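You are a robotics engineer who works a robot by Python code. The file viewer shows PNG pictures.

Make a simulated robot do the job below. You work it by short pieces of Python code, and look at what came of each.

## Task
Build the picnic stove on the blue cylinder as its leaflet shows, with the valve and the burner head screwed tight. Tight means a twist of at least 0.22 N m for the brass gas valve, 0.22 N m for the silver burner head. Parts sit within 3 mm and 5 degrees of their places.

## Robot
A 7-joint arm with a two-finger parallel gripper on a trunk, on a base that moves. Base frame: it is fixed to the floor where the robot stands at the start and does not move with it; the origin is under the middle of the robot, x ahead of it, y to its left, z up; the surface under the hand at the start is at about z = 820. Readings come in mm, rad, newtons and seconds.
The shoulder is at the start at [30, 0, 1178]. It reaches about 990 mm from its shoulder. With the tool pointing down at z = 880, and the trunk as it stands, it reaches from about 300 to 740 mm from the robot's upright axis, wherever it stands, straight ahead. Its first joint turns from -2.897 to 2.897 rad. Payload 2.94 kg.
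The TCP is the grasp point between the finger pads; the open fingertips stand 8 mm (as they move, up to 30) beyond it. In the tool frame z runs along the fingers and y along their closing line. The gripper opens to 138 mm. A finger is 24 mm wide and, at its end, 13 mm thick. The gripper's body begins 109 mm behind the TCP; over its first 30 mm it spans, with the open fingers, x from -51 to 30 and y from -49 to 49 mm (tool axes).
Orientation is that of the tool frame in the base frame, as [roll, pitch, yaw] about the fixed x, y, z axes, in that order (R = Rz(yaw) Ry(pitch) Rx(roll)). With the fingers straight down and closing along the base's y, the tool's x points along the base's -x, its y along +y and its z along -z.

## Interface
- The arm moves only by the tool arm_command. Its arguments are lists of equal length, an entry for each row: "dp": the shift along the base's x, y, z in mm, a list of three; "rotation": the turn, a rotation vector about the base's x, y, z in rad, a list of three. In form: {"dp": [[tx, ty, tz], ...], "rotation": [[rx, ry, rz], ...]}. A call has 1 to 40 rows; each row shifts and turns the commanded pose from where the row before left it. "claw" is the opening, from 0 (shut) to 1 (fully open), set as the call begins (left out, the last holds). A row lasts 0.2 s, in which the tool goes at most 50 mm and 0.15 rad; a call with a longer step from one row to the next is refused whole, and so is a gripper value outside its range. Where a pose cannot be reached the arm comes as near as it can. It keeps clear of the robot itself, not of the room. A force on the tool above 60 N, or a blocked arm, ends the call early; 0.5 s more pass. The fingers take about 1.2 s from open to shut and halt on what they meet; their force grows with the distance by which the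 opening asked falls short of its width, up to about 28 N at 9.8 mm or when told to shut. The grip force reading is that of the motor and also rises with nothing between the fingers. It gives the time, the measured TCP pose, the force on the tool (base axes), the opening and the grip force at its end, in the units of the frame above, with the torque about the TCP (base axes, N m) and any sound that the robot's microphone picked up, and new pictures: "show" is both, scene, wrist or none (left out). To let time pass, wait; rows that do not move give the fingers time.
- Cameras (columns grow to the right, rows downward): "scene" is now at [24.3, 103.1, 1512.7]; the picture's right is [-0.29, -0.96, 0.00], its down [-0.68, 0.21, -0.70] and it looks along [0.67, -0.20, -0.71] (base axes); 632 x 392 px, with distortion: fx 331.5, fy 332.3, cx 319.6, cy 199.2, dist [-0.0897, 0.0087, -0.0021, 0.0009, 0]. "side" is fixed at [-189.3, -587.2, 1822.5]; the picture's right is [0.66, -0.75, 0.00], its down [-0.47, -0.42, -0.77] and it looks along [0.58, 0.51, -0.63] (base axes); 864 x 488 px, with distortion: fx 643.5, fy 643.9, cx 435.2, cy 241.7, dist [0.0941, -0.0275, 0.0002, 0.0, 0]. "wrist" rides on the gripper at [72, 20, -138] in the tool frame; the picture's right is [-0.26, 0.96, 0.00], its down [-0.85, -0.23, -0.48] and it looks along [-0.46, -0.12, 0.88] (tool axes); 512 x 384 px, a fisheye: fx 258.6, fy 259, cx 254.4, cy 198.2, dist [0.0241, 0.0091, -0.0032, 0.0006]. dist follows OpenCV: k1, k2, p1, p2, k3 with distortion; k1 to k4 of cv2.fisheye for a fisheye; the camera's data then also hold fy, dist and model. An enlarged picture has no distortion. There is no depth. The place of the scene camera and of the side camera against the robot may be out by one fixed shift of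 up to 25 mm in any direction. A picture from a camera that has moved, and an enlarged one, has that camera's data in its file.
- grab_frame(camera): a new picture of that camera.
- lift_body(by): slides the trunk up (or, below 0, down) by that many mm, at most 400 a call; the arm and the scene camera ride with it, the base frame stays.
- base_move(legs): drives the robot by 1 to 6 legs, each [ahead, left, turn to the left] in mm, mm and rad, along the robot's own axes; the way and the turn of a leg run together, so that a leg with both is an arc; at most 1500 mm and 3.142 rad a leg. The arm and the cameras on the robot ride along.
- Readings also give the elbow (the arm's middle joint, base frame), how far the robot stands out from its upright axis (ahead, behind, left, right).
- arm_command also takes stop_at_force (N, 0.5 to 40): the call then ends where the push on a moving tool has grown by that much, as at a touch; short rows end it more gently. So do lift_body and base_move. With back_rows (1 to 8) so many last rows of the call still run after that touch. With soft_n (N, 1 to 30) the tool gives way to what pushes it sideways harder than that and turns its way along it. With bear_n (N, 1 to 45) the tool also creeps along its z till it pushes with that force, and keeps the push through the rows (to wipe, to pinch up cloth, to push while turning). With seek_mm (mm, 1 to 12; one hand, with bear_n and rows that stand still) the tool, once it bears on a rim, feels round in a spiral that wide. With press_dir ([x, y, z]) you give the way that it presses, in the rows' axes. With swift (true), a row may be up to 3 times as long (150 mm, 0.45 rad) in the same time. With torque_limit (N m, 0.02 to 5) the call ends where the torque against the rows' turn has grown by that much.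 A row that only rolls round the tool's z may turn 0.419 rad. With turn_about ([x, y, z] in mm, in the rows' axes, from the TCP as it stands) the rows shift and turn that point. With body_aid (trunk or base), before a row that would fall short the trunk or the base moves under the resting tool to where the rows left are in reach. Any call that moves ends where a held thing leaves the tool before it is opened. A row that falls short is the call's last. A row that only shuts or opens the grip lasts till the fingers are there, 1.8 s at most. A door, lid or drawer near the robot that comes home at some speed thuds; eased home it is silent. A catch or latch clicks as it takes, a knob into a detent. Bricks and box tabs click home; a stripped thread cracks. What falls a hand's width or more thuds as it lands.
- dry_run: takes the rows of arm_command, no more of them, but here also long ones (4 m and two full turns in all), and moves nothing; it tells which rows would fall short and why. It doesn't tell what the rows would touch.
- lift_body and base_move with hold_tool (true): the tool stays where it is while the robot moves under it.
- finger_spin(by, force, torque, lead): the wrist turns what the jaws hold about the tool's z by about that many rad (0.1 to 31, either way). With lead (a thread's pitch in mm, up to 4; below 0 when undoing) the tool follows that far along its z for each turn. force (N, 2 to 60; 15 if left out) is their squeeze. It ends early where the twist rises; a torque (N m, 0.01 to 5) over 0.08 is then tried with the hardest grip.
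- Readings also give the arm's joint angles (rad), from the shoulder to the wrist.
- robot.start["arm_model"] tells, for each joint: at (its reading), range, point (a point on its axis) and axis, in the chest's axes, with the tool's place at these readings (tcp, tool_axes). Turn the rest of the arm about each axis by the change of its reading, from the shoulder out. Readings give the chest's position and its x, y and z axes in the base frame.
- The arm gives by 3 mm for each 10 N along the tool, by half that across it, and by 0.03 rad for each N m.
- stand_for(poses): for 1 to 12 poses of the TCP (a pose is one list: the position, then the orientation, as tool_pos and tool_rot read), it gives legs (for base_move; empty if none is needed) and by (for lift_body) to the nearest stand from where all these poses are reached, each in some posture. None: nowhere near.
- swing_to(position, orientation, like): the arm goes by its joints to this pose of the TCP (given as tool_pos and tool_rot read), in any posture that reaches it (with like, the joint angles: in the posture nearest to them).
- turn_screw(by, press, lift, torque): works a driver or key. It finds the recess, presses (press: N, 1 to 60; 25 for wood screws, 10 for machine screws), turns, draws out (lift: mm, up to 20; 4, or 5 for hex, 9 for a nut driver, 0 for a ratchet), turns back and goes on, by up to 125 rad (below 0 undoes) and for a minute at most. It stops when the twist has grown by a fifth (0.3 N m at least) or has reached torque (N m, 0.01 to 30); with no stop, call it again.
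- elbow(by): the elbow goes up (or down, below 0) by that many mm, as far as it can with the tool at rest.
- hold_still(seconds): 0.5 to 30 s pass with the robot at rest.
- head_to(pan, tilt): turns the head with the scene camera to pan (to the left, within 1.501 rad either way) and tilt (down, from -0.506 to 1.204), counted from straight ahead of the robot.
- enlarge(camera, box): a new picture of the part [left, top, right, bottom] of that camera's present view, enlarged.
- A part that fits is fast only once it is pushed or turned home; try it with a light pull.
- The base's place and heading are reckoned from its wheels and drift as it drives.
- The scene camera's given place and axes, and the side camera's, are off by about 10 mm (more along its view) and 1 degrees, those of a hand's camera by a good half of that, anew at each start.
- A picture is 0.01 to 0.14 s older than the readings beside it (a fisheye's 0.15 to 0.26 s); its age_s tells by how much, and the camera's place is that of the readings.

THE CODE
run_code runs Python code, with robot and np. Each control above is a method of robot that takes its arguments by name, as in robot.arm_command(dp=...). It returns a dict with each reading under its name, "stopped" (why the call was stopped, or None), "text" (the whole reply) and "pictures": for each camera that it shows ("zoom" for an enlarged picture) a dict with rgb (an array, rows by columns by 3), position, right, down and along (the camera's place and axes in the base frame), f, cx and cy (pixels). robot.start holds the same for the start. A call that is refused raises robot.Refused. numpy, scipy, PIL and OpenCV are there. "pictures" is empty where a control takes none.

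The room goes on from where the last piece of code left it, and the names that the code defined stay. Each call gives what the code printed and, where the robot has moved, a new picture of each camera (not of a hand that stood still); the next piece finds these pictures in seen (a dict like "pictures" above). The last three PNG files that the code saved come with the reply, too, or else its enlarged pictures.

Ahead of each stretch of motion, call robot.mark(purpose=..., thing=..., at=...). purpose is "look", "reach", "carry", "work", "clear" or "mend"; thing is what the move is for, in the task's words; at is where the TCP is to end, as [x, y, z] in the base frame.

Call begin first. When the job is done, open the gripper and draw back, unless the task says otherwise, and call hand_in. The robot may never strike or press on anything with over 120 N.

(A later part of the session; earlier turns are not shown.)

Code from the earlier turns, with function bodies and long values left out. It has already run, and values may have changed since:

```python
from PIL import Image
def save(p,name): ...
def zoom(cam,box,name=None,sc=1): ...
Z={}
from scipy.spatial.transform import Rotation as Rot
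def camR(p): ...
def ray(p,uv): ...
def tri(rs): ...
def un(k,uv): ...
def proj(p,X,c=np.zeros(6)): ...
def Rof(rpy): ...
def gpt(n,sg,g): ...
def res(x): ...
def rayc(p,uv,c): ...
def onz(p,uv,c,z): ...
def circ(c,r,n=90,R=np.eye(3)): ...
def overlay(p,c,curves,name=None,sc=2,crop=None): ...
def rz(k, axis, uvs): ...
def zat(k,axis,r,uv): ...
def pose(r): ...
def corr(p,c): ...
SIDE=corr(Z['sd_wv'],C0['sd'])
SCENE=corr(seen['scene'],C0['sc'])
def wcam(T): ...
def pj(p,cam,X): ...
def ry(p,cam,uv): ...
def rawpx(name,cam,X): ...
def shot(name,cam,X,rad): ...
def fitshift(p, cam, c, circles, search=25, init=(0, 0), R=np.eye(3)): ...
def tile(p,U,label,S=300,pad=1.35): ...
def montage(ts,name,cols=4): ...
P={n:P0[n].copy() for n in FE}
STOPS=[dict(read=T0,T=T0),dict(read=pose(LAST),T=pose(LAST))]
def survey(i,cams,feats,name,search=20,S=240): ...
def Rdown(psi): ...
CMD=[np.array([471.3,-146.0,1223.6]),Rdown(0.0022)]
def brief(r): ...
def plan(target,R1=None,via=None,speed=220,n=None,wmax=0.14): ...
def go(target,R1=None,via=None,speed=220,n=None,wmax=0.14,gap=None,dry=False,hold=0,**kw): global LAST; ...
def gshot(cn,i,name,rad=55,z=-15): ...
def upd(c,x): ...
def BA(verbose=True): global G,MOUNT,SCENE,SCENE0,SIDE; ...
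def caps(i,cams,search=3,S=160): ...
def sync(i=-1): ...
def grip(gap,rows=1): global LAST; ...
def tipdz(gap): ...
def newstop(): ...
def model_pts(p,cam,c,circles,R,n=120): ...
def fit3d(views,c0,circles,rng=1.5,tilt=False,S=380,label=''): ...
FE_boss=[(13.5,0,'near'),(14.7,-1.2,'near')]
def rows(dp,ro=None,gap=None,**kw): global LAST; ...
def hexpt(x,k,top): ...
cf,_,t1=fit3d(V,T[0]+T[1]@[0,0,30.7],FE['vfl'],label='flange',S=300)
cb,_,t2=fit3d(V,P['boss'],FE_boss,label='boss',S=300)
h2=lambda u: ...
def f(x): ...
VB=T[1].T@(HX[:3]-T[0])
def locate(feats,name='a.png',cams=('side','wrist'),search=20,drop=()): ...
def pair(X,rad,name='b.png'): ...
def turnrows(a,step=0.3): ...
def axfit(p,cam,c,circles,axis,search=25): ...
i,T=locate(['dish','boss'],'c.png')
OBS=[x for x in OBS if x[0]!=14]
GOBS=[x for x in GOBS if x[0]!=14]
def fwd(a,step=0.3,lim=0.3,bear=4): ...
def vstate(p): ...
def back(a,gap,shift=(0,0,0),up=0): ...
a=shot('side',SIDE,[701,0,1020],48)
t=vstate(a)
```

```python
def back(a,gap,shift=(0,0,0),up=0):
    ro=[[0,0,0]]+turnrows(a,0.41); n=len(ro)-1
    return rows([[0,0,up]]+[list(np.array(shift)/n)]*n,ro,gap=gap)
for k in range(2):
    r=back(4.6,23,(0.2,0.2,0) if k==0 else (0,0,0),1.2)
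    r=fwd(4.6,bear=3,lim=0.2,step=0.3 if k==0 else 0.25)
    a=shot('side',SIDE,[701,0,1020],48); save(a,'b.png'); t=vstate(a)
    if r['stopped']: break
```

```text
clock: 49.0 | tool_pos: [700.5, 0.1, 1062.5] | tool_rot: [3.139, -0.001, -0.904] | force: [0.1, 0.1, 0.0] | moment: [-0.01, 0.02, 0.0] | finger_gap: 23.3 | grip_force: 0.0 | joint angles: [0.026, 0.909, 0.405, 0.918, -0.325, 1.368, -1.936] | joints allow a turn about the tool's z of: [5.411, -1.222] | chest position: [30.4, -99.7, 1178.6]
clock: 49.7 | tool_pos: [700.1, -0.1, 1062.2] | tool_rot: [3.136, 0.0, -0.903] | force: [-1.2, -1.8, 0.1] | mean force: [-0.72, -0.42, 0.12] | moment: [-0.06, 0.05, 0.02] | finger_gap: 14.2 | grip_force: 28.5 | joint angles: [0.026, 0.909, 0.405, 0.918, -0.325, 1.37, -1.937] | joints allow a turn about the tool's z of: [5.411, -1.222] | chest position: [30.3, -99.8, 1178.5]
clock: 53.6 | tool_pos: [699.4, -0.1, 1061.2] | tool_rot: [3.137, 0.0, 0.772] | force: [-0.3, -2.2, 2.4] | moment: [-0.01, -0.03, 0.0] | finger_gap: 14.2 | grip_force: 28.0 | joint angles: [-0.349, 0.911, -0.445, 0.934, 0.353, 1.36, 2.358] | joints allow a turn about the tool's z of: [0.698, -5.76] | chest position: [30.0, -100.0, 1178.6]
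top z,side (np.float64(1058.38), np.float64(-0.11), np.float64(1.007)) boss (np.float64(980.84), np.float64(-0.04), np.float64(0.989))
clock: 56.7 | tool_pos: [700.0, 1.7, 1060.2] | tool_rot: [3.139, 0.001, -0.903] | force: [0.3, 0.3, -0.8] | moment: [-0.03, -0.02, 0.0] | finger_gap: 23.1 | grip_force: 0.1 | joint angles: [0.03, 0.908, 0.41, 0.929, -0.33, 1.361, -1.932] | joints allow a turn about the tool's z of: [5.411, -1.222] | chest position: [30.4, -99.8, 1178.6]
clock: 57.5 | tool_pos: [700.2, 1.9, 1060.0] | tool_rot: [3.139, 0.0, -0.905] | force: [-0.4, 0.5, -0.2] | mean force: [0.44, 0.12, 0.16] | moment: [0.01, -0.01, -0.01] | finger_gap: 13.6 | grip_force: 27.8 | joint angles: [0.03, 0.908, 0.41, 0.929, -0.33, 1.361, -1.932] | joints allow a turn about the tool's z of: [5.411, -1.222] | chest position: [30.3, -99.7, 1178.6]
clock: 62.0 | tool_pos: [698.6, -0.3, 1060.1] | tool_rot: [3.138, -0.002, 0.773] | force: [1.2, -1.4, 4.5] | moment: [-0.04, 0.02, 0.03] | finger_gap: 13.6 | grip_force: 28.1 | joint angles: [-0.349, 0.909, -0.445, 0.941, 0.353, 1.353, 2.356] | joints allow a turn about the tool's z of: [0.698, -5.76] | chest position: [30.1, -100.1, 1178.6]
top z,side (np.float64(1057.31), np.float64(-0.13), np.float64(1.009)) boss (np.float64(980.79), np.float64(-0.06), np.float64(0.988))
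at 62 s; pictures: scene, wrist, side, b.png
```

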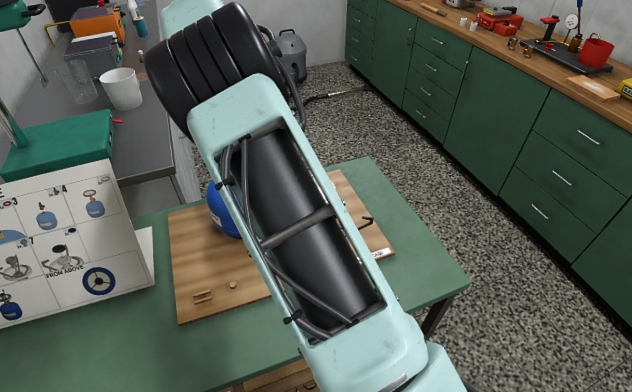

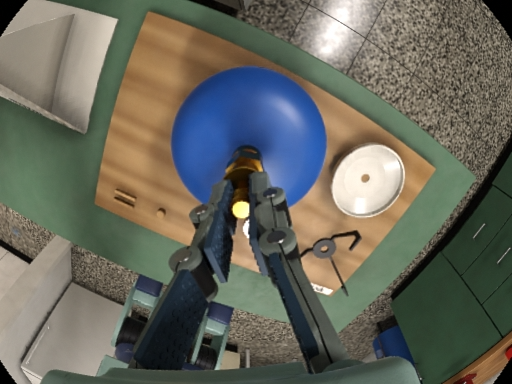

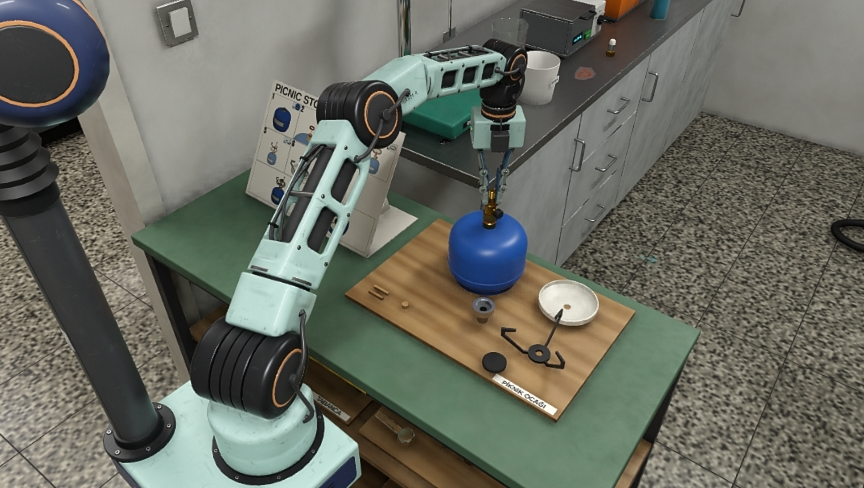

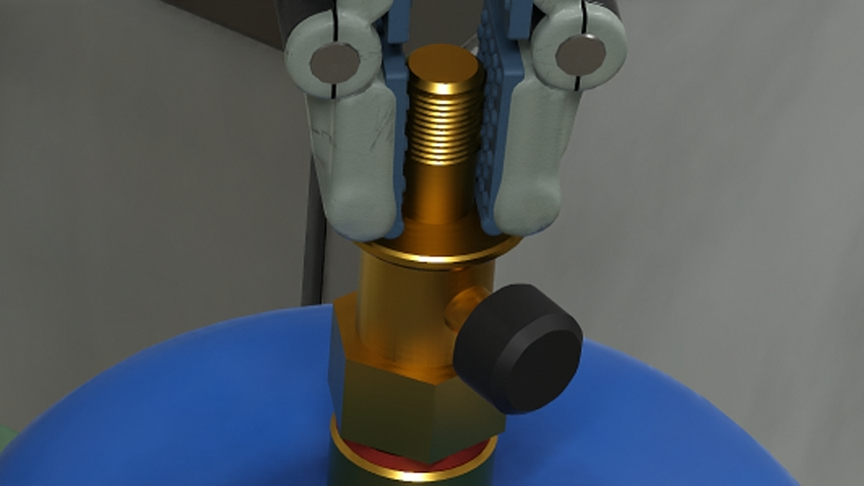

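```python
r=back(4.6,23,(0.8,0,0),2.5)
r=fwd(4.6,bear=3,lim=0.15,step=0.18)
a=shot('side',SIDE,[701,0,1020],48); save(a,'b.png'); t=vstate(a)
```

```text
clock: 65.4 | tool_pos: [699.2, 0.6, 1060.8] | tool_rot: [3.138, 0.002, -0.905] | force: [0.0, 0.0, -0.1] | moment: [0.0, -0.02, 0.0] | finger_gap: 23.1 | grip_force: 0.0 | joint angles: [0.033, 0.909, 0.414, 0.929, -0.33, 1.36, -1.93] | joints allow a turn about the tool's z of: [5.411, -1.222] | chest position: [30.3, -99.7, 1178.6]
clock: 66.1 | tool_pos: [699.5, 0.7, 1060.9] | tool_rot: [3.14, 0.002, -0.903] | force: [0.9, 0.6, -0.7] | mean force: [0.54, 0.06, -0.07] | moment: [0.02, -0.01, 0.01] | finger_gap: 14.2 | grip_force: 27.7 | joint angles: [0.033, 0.909, 0.414, 0.929, -0.33, 1.36, -1.932] | joints allow a turn about the tool's z of: [5.411, -1.222] | chest position: [30.4, -99.6, 1178.5]
clock: 72.0 | tool_pos: [699.6, -0.4, 1059.1] | tool_rot: [3.136, 0.0, 0.771] | force: [0.4, -1.6, 1.6] | moment: [-0.04, 0.02, 0.03] | finger_gap: 14.2 | grip_force: 28.2 | joint angles: [-0.349, 0.909, -0.443, 0.939, 0.349, 1.351, 2.36] | joints allow a turn about the tool's z of: [0.698, -5.76] | chest position: [30.1, -100.0, 1178.5]
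top z,side (np.float64(1056.18), np.float64(-0.14), np.float64(1.009)) boss (np.float64(980.78), np.float64(-0.06), np.float64(0.987))
at 72 s; pictures: scene, wrist, side, b.png
```

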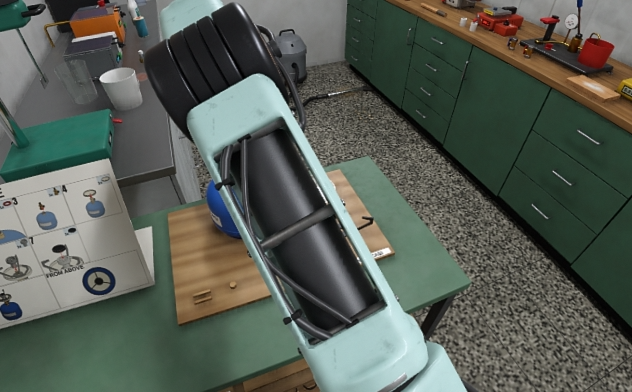

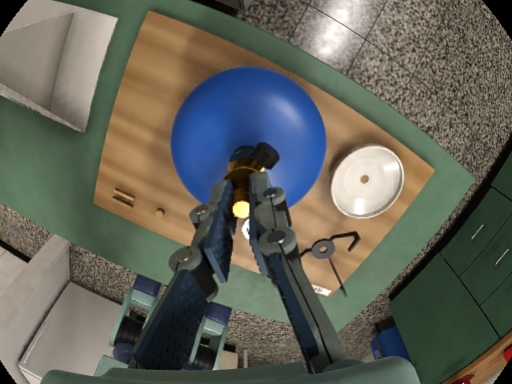

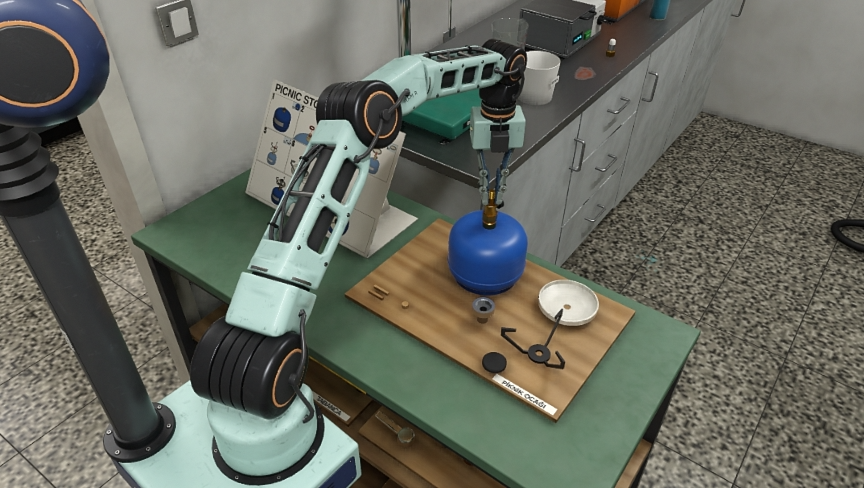

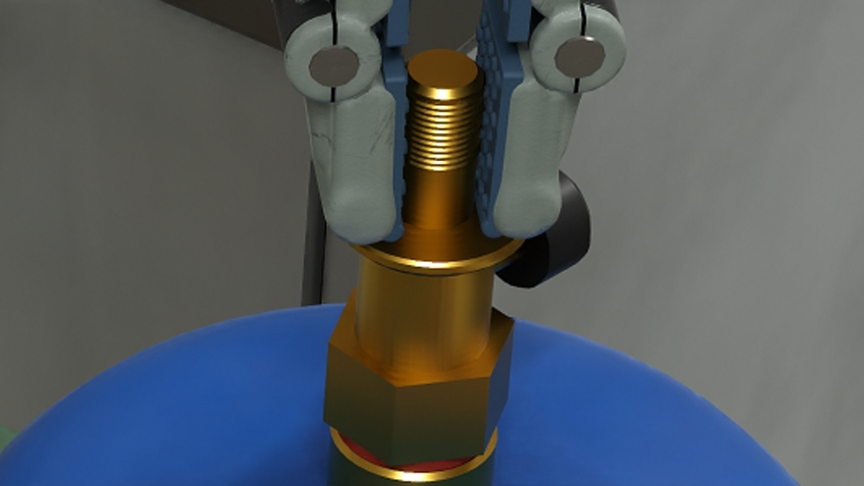

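```python
r=back(3.2,23,(0.6,0,0),1.2)
r=fwd(3.2,bear=3,lim=0.15,step=0.1)
a=shot('side',SIDE,[701,0,1020],48); save(a,'b.png'); t=vstate(a); Z['v_t0']=a
```

```text
clock: 74.3 | tool_pos: [700.3, -0.1, 1059.3] | tool_rot: [3.14, 0.0, -2.3] | force: [0.9, -0.6, 0.4] | moment: [0.02, 0.03, 0.0] | finger_gap: 23.2 | grip_force: 0.1 | joint angles: [-0.079, 0.888, 0.161, 0.923, -0.127, 1.337, -0.63] | joints allow a turn about the tool's z of: [4.014, -2.618] | chest position: [30.3, -99.7, 1178.6]
clock: 75.1 | tool_pos: [700.2, -0.0, 1059.1] | tool_rot: [3.141, 0.001, -2.309] | force: [-1.0, -0.5, 0.0] | mean force: [-0.28, 0.26, 0.03] | moment: [-0.02, 0.03, 0.02] | finger_gap: 13.9 | grip_force: 27.3 | joint angles: [-0.08, 0.888, 0.157, 0.923, -0.124, 1.339, -0.621] | joints allow a turn about the tool's z of: [4.014, -2.618] | chest position: [30.3, -99.7, 1178.6]
STOPPED stopped in row 29: the torque grew by the amount asked; the commanded pose is now the measured one
clock: 82.9 | tool_pos: [700.9, 0.1, 1056.9] | tool_rot: [3.139, -0.002, 1.302] | force: [0.0, 1.0, 0.2] | moment: [-0.03, -0.03, -0.06] | finger_gap: 13.9 | grip_force: 27.6 | joint angles: [-0.304, 0.899, -0.339, 0.937, 0.271, 1.34, 1.868] | joints allow a turn about the tool's z of: [1.222, -5.236] | chest position: [30.3, -99.7, 1178.5] | stopped in row 29: the torque grew by the amount asked; the commanded pose is now the measured one
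top z,side (np.float64(1061.19), np.float64(-4.25), np.float64(1.021)) boss (np.float64(980.81), np.float64(-0.08), np.float64(0.987))
at 83 s; pictures: scene, wrist, side, b.png
```

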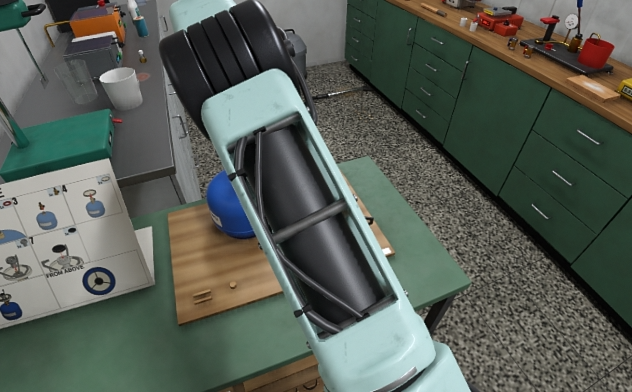

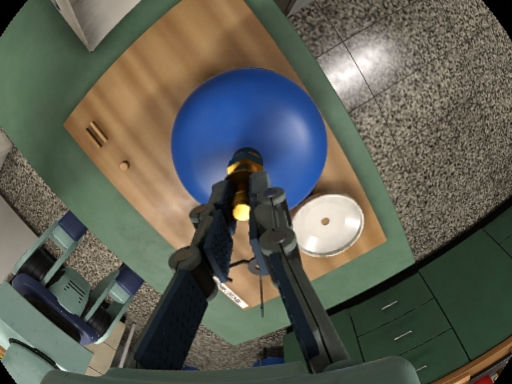

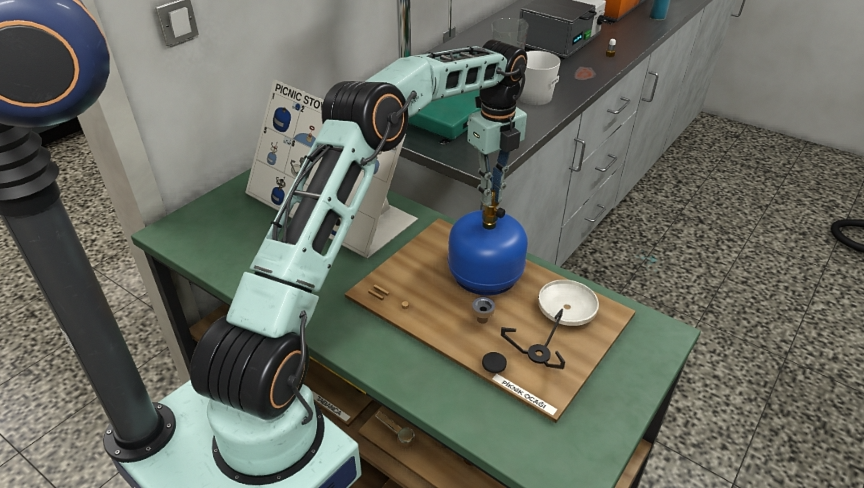

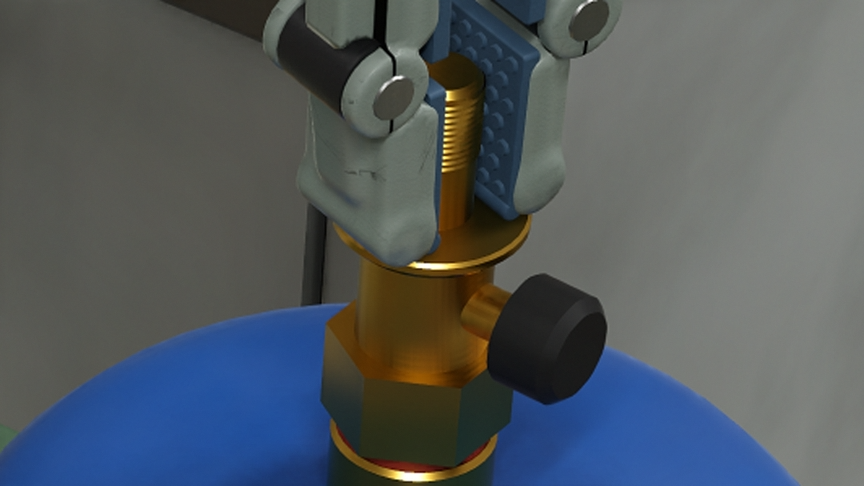

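```python
def knobang(p,uv):
    X=(lambda o,d:o+d*(1055.9-72.2+28.6-o[2])/d[2])(*ry(p,SIDE,uv)); v=X[:2]-cb[:2]; return round(np.degrees(np.arctan2(v[1],v[0])),1),round(np.linalg.norm(v),1)
print(knobang(Z['v_t0'],(580,356)))
dp=[[0,0,1.5],[0,0,0],[0,0,0],[0,0,-4],[0,0,-8],[0,0,-9],[0,0,-7],[0,0,-3]]
ro=[[0,0,0],[0,0,0.1],[0,0,0.145],[0,0,0.13],[0,0,0.08],[0,0,0],[0,0,0],[0,0,0]]
r=rows(dp,ro,gap=46)
i=newstop()
a=shot('side',SIDE,[701,0,1020],48); save(a,'b.png'); gshot('wrist',i,'c.png',rad=40,z=5);
```

```text
(np.float64(-90.2), np.float64(32.5))
clock: 84.9 | tool_pos: [699.7, -0.4, 1026.5] | tool_rot: [3.139, -0.003, 1.758] | force: [-0.1, -0.5, -0.2] | moment: [0.0, 0.0, 0.05] | finger_gap: 46.0 | grip_force: 0.0 | joint angles: [-0.267, 0.911, -0.248, 0.988, 0.208, 1.26, 1.435] | joints allow a turn about the tool's z of: [1.745, -4.887] | chest position: [30.3, -99.7, 1178.6]
at 85 s; pictures: scene, wrist, side, b.png, c.png
```

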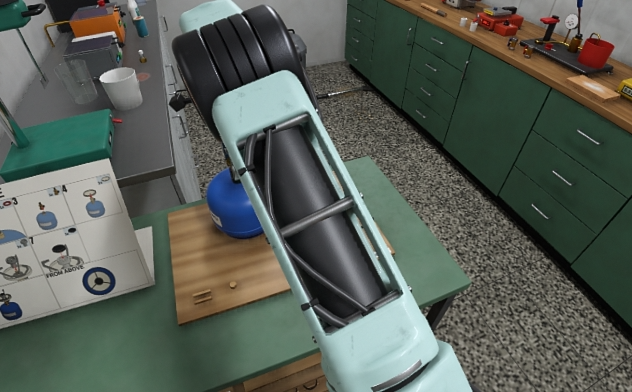

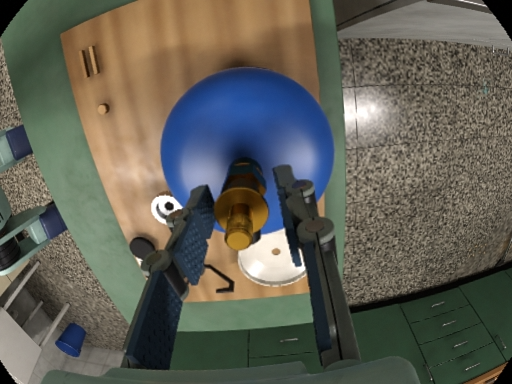

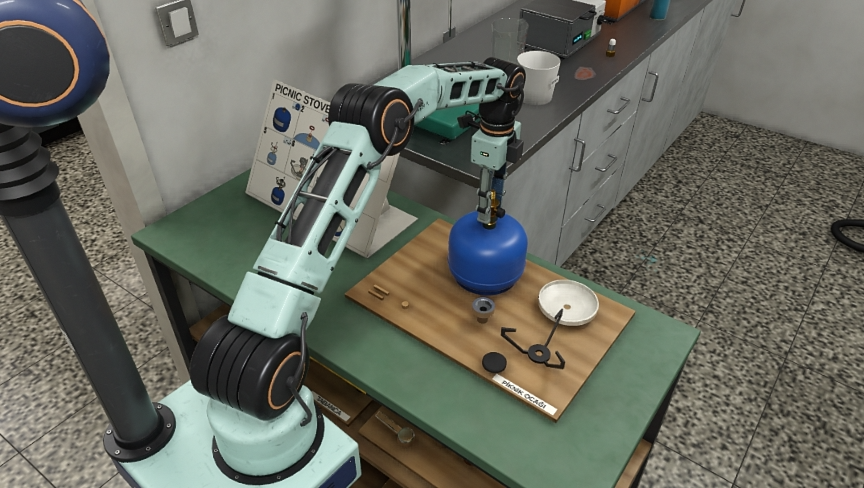

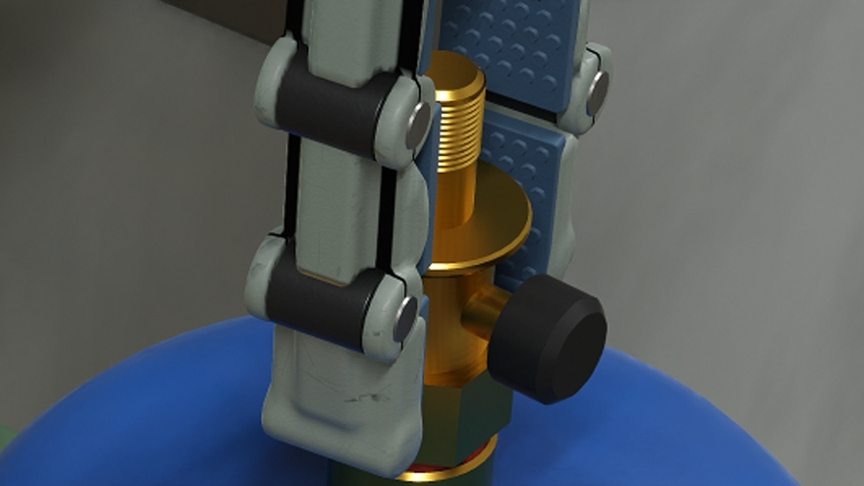

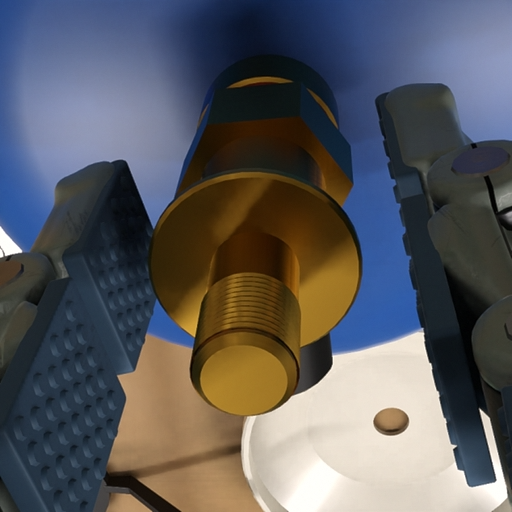

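```python
Z['cy_a']=zoom('side',[435,200,545,300])
r=grip(0)
r=rows([[0,0,0]]*12,[[0,0,-0.025]]*12,torque_limit=0.35)
a=shot('side',SIDE,[701,0,1020],48); save(a,'b.png'); Z['v_t1']=a
```

```text
clock: 85.7 | tool_pos: [699.6, -0.3, 1026.7] | tool_rot: [3.139, -0.003, 1.758] | force: [-0.5, 0.9, 0.2] | mean force: [0.1, -0.03, 0.24] | moment: [-0.06, 0.01, -0.06] | finger_gap: 32.2 | grip_force: 27.6 | joint angles: [-0.267, 0.911, -0.248, 0.988, 0.208, 1.262, 1.436] | joints allow a turn about the tool's z of: [1.745, -4.887] | chest position: [30.3, -99.7, 1178.6]
STOPPED stopped in row 5: the torque grew by the amount asked; the commanded pose is now the measured one
clock: 88.1 | tool_pos: [699.7, -0.3, 1026.7] | tool_rot: [3.139, -0.003, 1.663] | force: [-0.3, 1.3, 0.1] | moment: [-0.07, 0.19, -0.09] | finger_gap: 32.2 | grip_force: 27.6 | joint angles: [-0.276, 0.915, -0.267, 0.986, 0.222, 1.264, 1.524] | joints allow a turn about the tool's z of: [1.745, -4.887] | chest position: [30.3, -99.7, 1178.6] | stopped in row 5: the torque grew by the amount asked; the commanded pose is now the measured one
at 88 s; pictures: scene, wrist, side, b.png
```

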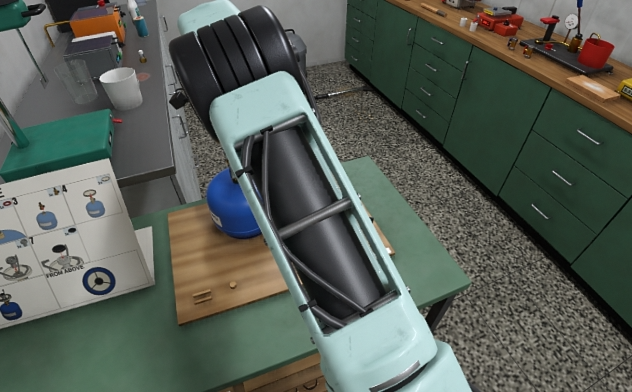

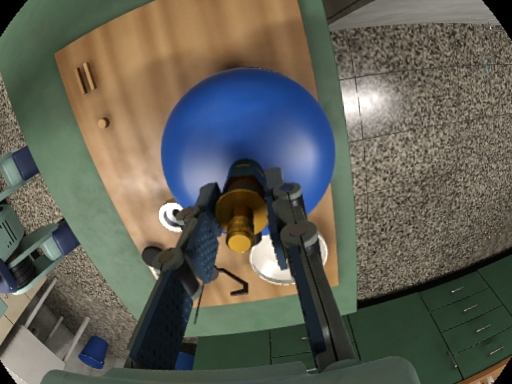

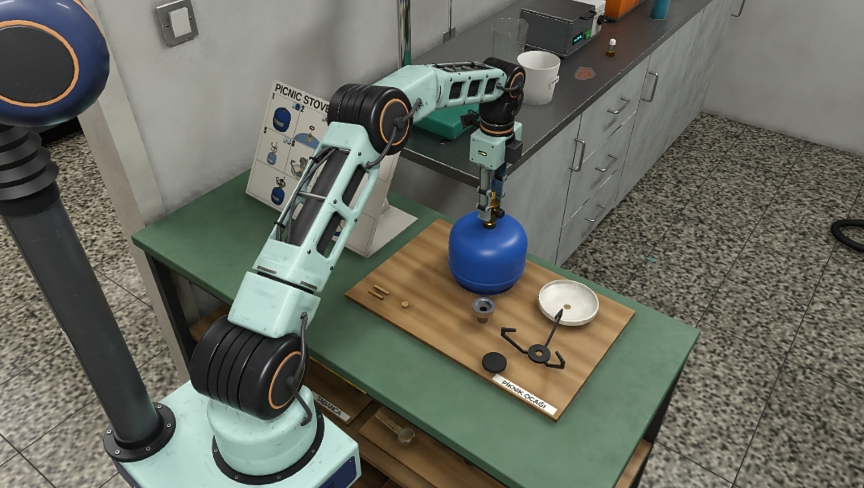

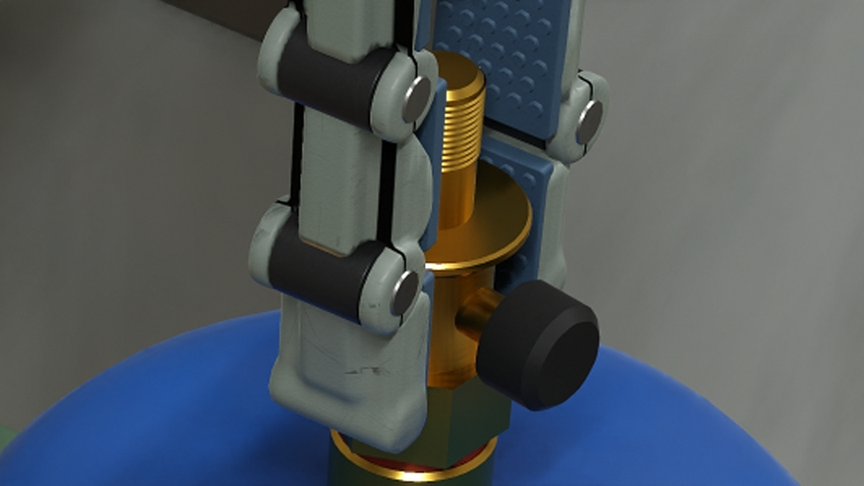

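```python
Z['cy_b']=zoom('side',[435,200,545,300])
for k in range(4):
    r=rows([[0,0,0]]*2,[[0,0,-0.018],[0,0,0]])
    if r['moment'][2]>0.3: break
a=shot('side',SIDE,[701,0,1020],48); Z['v_t2']=a
Z['cy_c']=zoom('side',[435,200,545,300])
Image.fromarray(np.hstack([Z[k]['rgb'][:,300:650] for k in ['v_t0','v_t1','v_t2']])).save('a.png')
Image.fromarray(np.hstack([Z[k]['rgb'][:,200:640] for k in ['cy_a','cy_c']])).save('b.png')
```

```text
clock: 88.6 | tool_pos: [699.7, -0.3, 1026.7] | tool_rot: [3.139, -0.003, 1.663] | force: [-0.8, -0.6, 0.3] | moment: [-0.04, 0.03, 0.28] | finger_gap: 32.2 | grip_force: 27.5 | joint angles: [-0.276, 0.915, -0.267, 0.986, 0.222, 1.264, 1.525] | joints allow a turn about the tool's z of: [1.571, -4.887] | chest position: [30.3, -99.7, 1178.6]
clock: 89.1 | tool_pos: [699.7, -0.3, 1026.7] | tool_rot: [3.139, 0.001, 1.647] | force: [-0.7, 0.7, 0.8] | moment: [-0.05, 0.23, 0.46] | finger_gap: 32.2 | grip_force: 28.0 | joint angles: [-0.278, 0.915, -0.271, 0.986, 0.225, 1.264, 1.541] | joints allow a turn about the tool's z of: [1.571, -5.061] | chest position: [30.3, -99.7, 1178.6]
at 89 s; pictures: scene, wrist, side, a.png, b.png
```

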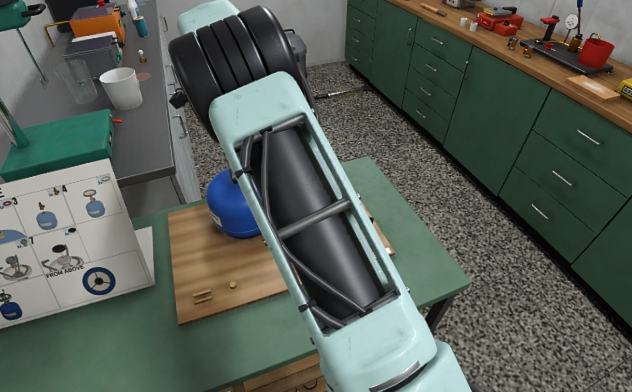

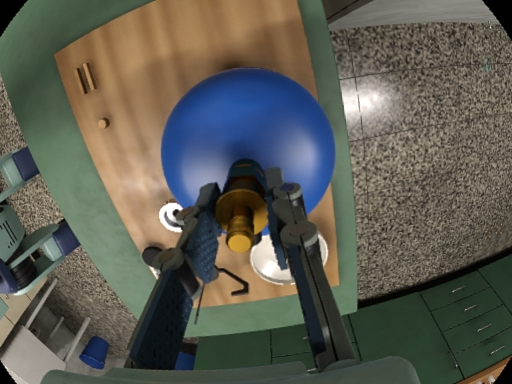

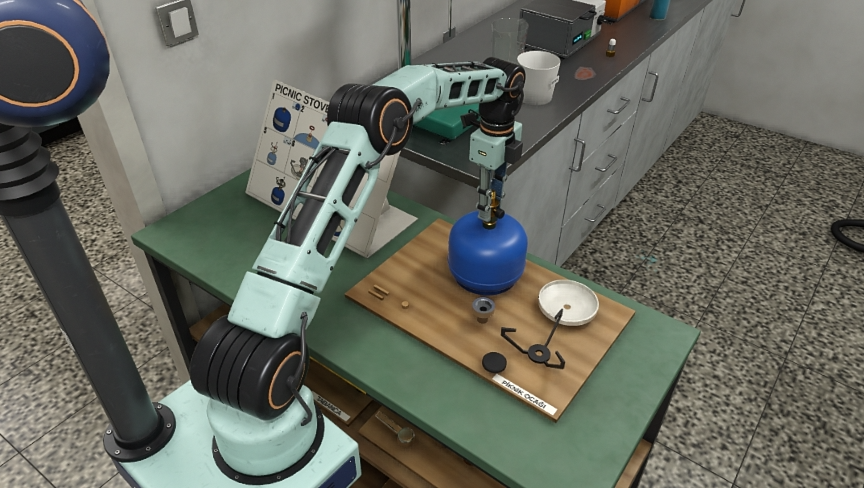

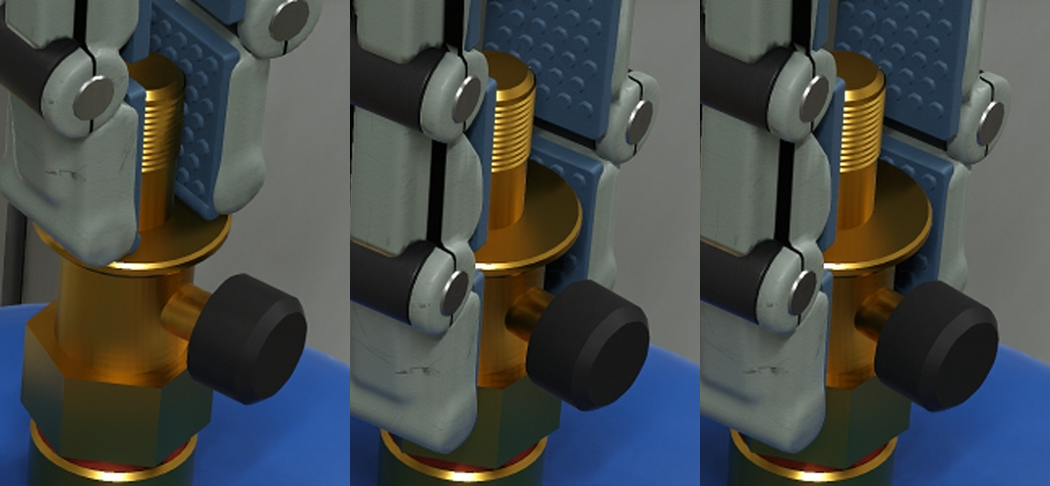

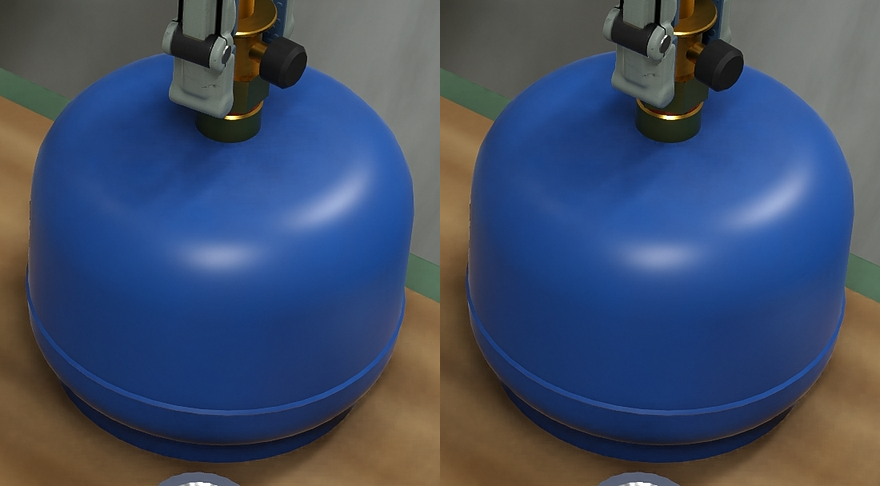

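```python
STOPS[:]=STOPS[:14]
def fingerpts(gap):
    dz=tipdz(gap); L=[]
    for sg in(1,-1):
        for z in np.linspace(-80,7.5,12):
            for x in(-13.5,0,13.5):
                for y in (0,13 if z>-19 else 24): L.append([x,sg*(gap/2+y),z+dz])
    for x in(-51,30):
        for y in(-49,49): L.append([x,y,-109])
    L.append([85,30,-115]); return np.array(L)
def clear(dp,ro,gap,obst):
    p,R=CMD[0].copy(),CMD[1].copy(); F=fingerpts(gap); m={k:1e9 for k in obst}
    for d,w in zip(dp,ro):
        for _ in range(3):
            p=p+np.array(d)/3; R=Rot.from_rotvec(np.array(w)/3).as_matrix()@R; X=p+F@R.T
            for k,(cx,cy,r_,zt) in obst.items():
                a=np.maximum(np.hypot(X[:,0]-cx,X[:,1]-cy)-r_,0); b=np.maximum(X[:,2]-zt,0); m[k]=min(m[k],round(np.hypot(a,b).min(),1))
    print(m)
CMD[:]=[np.array([700.3,-0.3,1026.7]),Rdown(1.635-np.pi)]
tgt=[727.3,-196.6,878]; via=[[703,-90,1110],[727,-205,1090],[727,-197,960]]
dp,ro,_=plan(np.array(tgt),Rdown(np.pi/4),via)
clear(dp,ro,138,{'cyl':(701,0,90,968),'valve':(701,0,8,1056),'fl':(701,0,17,1028),'knob':(699,-25,14,1023),'tip':(657,-219,4,898)})
go(tgt,Rdown(np.pi/4),via,dry=True)
print(robot.dry_run(dp=[[27,-196,-175]],rotation=[[0,0,2.29]])['text'])
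```

```text
{'cyl': np.float64(13.9), 'valve': np.float64(50.4), 'fl': np.float64(47.8), 'knob': np.float64(51.4), 'tip': np.float64(58.8)}
20 every row is in reach
every row is in reach
at 89 s; pictures: scene, wrist, side
```

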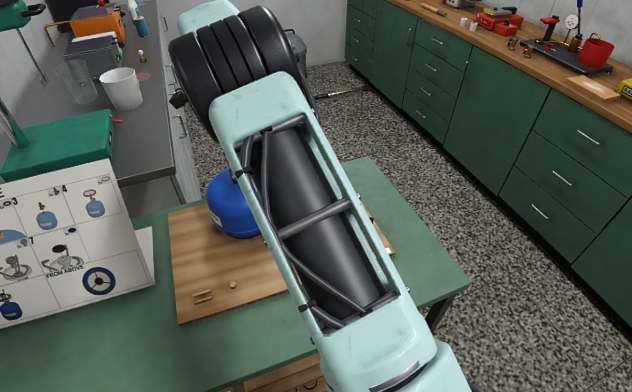

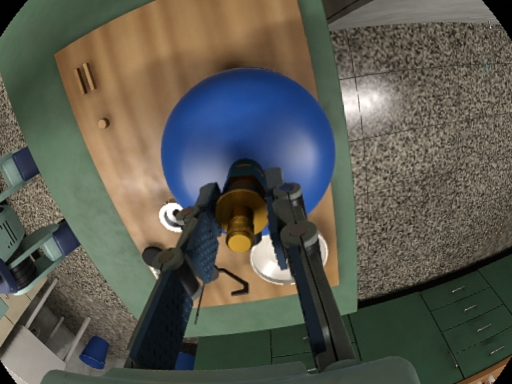

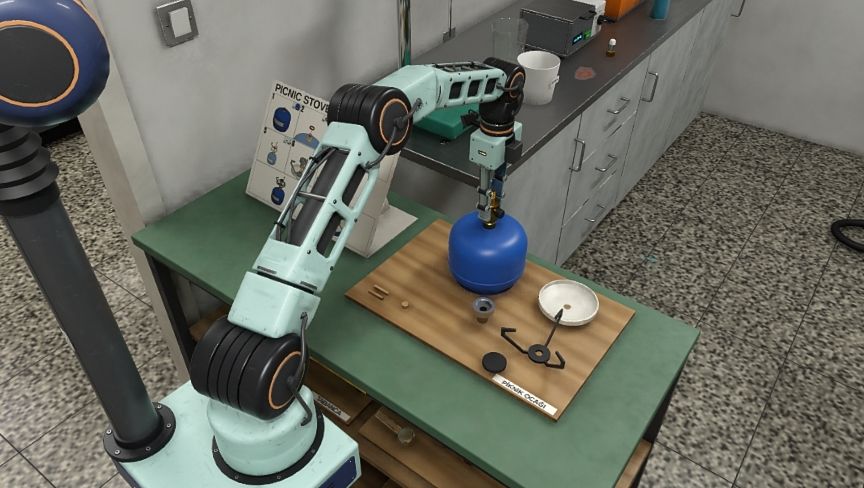

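```python
via=[[700,-90,1115],[718,-245,1110],[725,-208,980]]
dp,ro,R1=plan(np.array(tgt),Rdown(np.pi/4),via)
clear(dp,ro,138,{'cyl':(701,0,90,968),'valve':(701,0,8,1056),'fl':(701,0,17,1028),'knob':(699,-25,14,1023),'tip':(657,-219,4,898)})
print(robot.dry_run(dp=dp,rotation=ro)['text'])
robot.mark(purpose='clear',thing='brass gas valve',at=[701,0,1027])
r=grip(60)
robot.mark(purpose='reach',thing='white dish',at=[727,-197,854])
r=go(tgt,Rdown(np.pi/4),via,gap=138,hold=1)
i,T=locate(['dish','rest','burner'],cams=('side','wrist'))
print('tool tilt',Rot.from_matrix(T[1]@Rdown(np.pi/4).T).as_rotvec(),'dish',P['dish'],'in tool',T[1].T@(P['dish']-T[0]))
a,b=pair([701,0,1020],48); Z['sd_v5'],Z['sc_v5']=a,b
```

```text
{'cyl': np.float64(23.3), 'valve': np.float64(49.9), 'fl': np.float64(47.6), 'knob': np.float64(51.7), 'tip': np.float64(58.8)}
every row is in reach
clock: 89.9 | tool_pos: [699.8, -0.5, 1026.8] | tool_rot: [3.141, 0.001, 1.631] | force: [-0.5, -0.1, 0.3] | mean force: [-0.03, -0.24, -0.05] | moment: [0.0, 0.01, -0.01] | finger_gap: 59.9 | grip_force: 0.0 | joint angles: [-0.278, 0.915, -0.272, 0.984, 0.227, 1.265, 1.553] | joints allow a turn about the tool's z of: [1.571, -5.061] | chest position: [30.3, -99.7, 1178.6]
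clock: 94.2 | tool_pos: [726.6, -196.4, 875.5] | tool_rot: [3.138, -0.006, -2.358] | force: [0.3, -0.7, 0.7] | moment: [0.01, 0.0, 0.0] | finger_gap: 138.1 | grip_force: 0.0 | joint angles: [0.199, 1.203, 0.122, 0.841, -0.131, 1.11, -0.876] | joints allow a turn about the tool's z of: [4.189, -2.269] | chest position: [30.2, -99.7, 1178.6]
  read-cmd [-0.7  0.2 -2.5] [-0.0017  0.0068 -0.0018]
0 wrist dish [ 2.53 -2.43] 1.003 1.68
1 wrist burner [-0.08 -5.38] 1.011 1.1
cost 146.5 672 mount [  77.49   30.54 -134.73] G [ 13.4  83.8 -69.2  13.4  82.7 -29.3  12.2  69.5   7.5]
bad [(19, 0, 'side', 'dish', np.float64(4.3)), (70, 14, 'wrist', 'dish', np.float64(5.7)), (71, 14, 'wrist', 'burner', np.float64(17.8)), (169, 14, 'side', 'K', np.float64(3.9)), (170, 14, 'side', 'D', np.float64(3.3))]
11 [ 700.8     0.52 1070.64] -read [ 0.7  1.  -0.7] [-0.0002 -0.0024  0.0012] gap 14.2 13.2 tip 27.8
12 [ 699.39    0.55 1067.55] -read [-0.  -0.4 -0.1] [-0.0006 -0.0003  0.0005] gap 14.2 13.3 tip 27.9
13 [ 700.98    0.57 1063.07] -read [ 0.2  0.6 -1. ] [-0.001  -0.0024  0.0018] gap 14.2 13.2 tip 27.9
14 [ 727.91 -196.65  876.33] -read [ 1.3 -0.2  0.8] [ 0.0053 -0.0031 -0.0061] gap 138.1 138.3 tip 7.9
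tool tilt [ 0.00361733  0.00372262 -0.00792386] dish [ 725.49722681 -196.54424866  835.78817269] in tool [ 1.64626139  1.55818399 40.54635309]
at 94 s; pictures: scene, wrist, side, a.png, b.png
```

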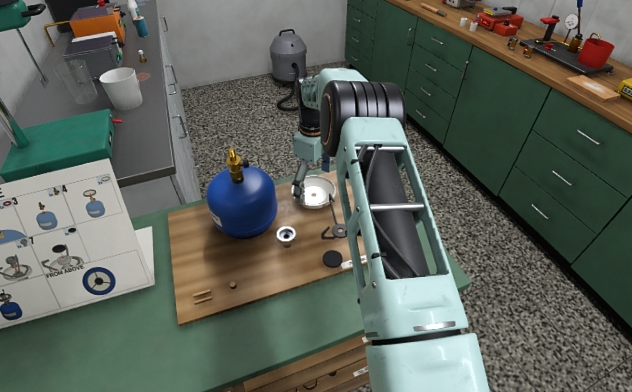

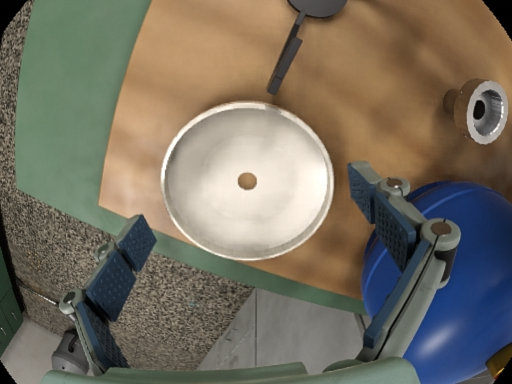

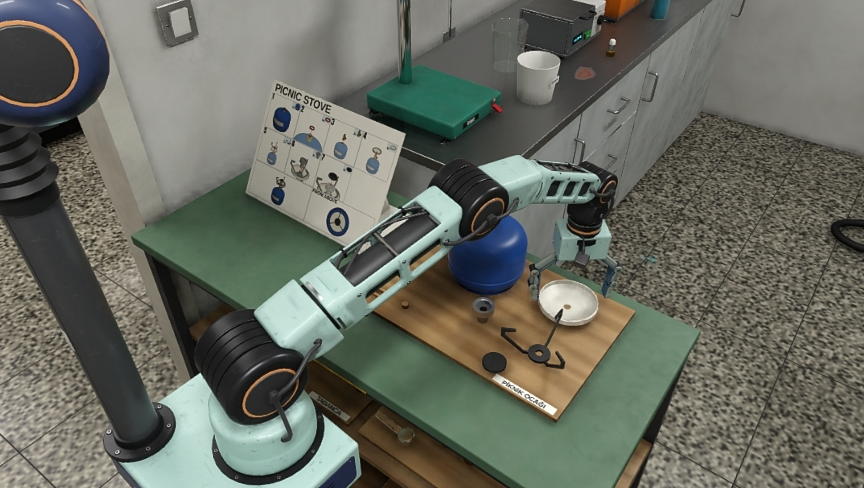

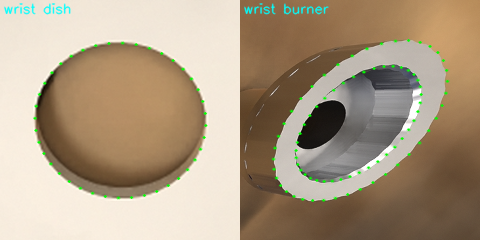

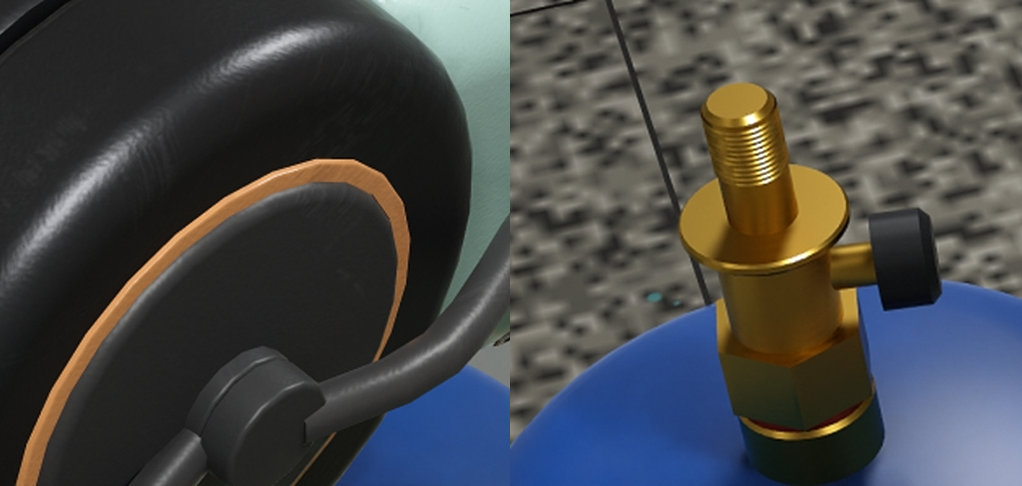

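```python
OBS=[x for x in OBS if x[0]!=14]; BA(False)
o,t=caps(14,['scene'],2,200); montage(t,'a.png',4)
T=STOPS[14]['T']
print('tool tilt',Rot.from_matrix(T[1]@Rdown(np.pi/4).T).as_rotvec(),'dish',P['dish'],'in tool',T[1].T@(P['dish']-T[0]))
print(axfit(Z['sc_v5'],SCENE,[701.2,0,1055.9],[(5.75,0,'all')],P['boss'],6)[:3],axfit(Z['sc_v5'],SCENE,P['boss'],FE_boss,P['boss'],6)[:3],P['boss'])
```

```text
cost 76.6 668 mount [  77.58   30.61 -134.67] G [ 13.4  83.8 -69.2  13.5  82.7 -29.3  12.2  69.4   7.5]
bad [(6, 0, 'scene0', 'vfl', np.float64(3.1))]
11 [ 700.78    0.52 1070.76] -read [ 0.7  1.  -0.5] [ 0.0004 -0.0021  0.0009] gap 14.2 13.3 tip 27.8
12 [ 699.38    0.55 1067.67] -read [-0.  -0.3 -0. ] [-0.0001  0.0001  0.0002] gap 14.2 13.3 tip 27.9
13 [ 700.96    0.57 1063.2 ] -read [ 0.2  0.6 -0.9] [-0.0004 -0.0021  0.0015] gap 14.2 13.2 tip 27.9
14 [ 727.58 -196.97  876.05] -read [ 1.  -0.6  0.5] [ 0.0008  0.0001 -0.0016] gap 138.1 138.3 tip 7.7
0 scene K 1 [0.89 0.32] 1.12 0.95
1 scene D 1 [-0.05 -0.04] 1.057 0.75
2 scene K -1 [-0.82 -1.19] 1.011 0.27
3 scene D -1 [ 0.31 -0.19] 0.925 1.08
tool tilt [-0.00093753  0.00688412 -0.00340219] dish [ 726.8281418  -196.631077    834.87678857] in tool [ 0.06715767  0.59580161 41.1758309 ]
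(np.float64(1056.15), np.float64(-0.25), np.float64(1.012)) (np.float64(981.35), np.float64(-0.33), np.float64(0.998)) [700.85237235  -0.29026521 981.24603486]
at 94 s; pictures: a.png
```

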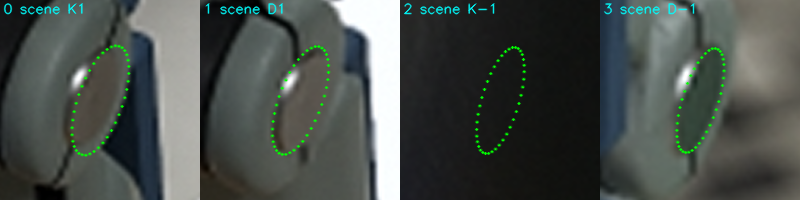

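```python
sync()
r=go([727.2,-196.7,854],Rot.from_rotvec([0,0.002,0]).as_matrix()@Rdown(np.pi/4),speed=50)
r=grip(114)
i,T=locate(['dish'])
print('tool tilt',Rot.from_matrix(T[1]@Rdown(np.pi/4).T).as_rotvec(),'dish',P['dish'],'in tool',T[1].T@(P['dish']-T[0]))
Z['sd_d1']=gshot('side',i,'b.png',rad=70,z=0)
```

```text
clock: 95.2 | tool_pos: [727.1, -195.6, 855.6] | tool_rot: [3.141, 0.008, -2.36] | force: [-0.5, -1.0, 0.6] | moment: [-0.01, -0.03, 0.02] | finger_gap: 138.1 | grip_force: 0.1 | joint angles: [0.201, 1.229, 0.124, 0.852, -0.127, 1.063, -0.876] | joints allow a turn about the tool's z of: [4.189, -2.269] | chest position: [30.3, -99.7, 1178.6]
  read-cmd [-0.1  1.1  1.6] [ 0.0061 -0.0072 -0.0038]
clock: 96.0 | tool_pos: [727.2, -195.5, 855.8] | tool_rot: [3.139, 0.008, -2.36] | force: [0.7, -0.1, 0.4] | mean force: [0.11, -0.26, 0.26] | moment: [0.05, 0.02, -0.03] | finger_gap: 121.1 | grip_force: 17.4 | joint angles: [0.201, 1.229, 0.126, 0.85, -0.127, 1.065, -0.876] | joints allow a turn about the tool's z of: [4.189, -2.269] | chest position: [30.3, -99.7, 1178.6]
0 wrist dish [0.51 0.07] 1.018 1.7
cost 77.8 700 mount [  77.52   30.57 -134.62] G [ 13.4  83.7 -69.2  13.4  82.7 -29.3  12.2  69.4   7.5]
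bad [(6, 0, 'scene0', 'vfl', np.float64(3.1))]
12 [ 699.35    0.6  1067.64] -read [-0.1 -0.3 -0.1] [ 0.     -0.      0.0002] gap 14.2 13.3 tip 27.9
13 [ 700.93    0.62 1063.17] -read [ 0.1  0.6 -0.9] [-0.0003 -0.0021  0.0014] gap 14.2 13.3 tip 27.9
14 [ 727.51 -196.9   876.12] -read [ 0.9 -0.5  0.6] [ 0.0006 -0.     -0.0017] gap 138.1 138.3 tip 7.7
15 [ 727.41 -195.84  855.82] -read [ 0.2 -0.3  0. ] [ 0.      0.0011 -0.0003] gap 121.1 120.8 tip 15.6
tool tilt [ 0.00749978 -0.00275448 -0.00406978] dish [ 726.86630171 -196.48539768  834.83619916] in tool [ 0.99794454 -0.14655916 20.98089127]
at 96 s; pictures: scene, wrist, side, a.png, b.png
```

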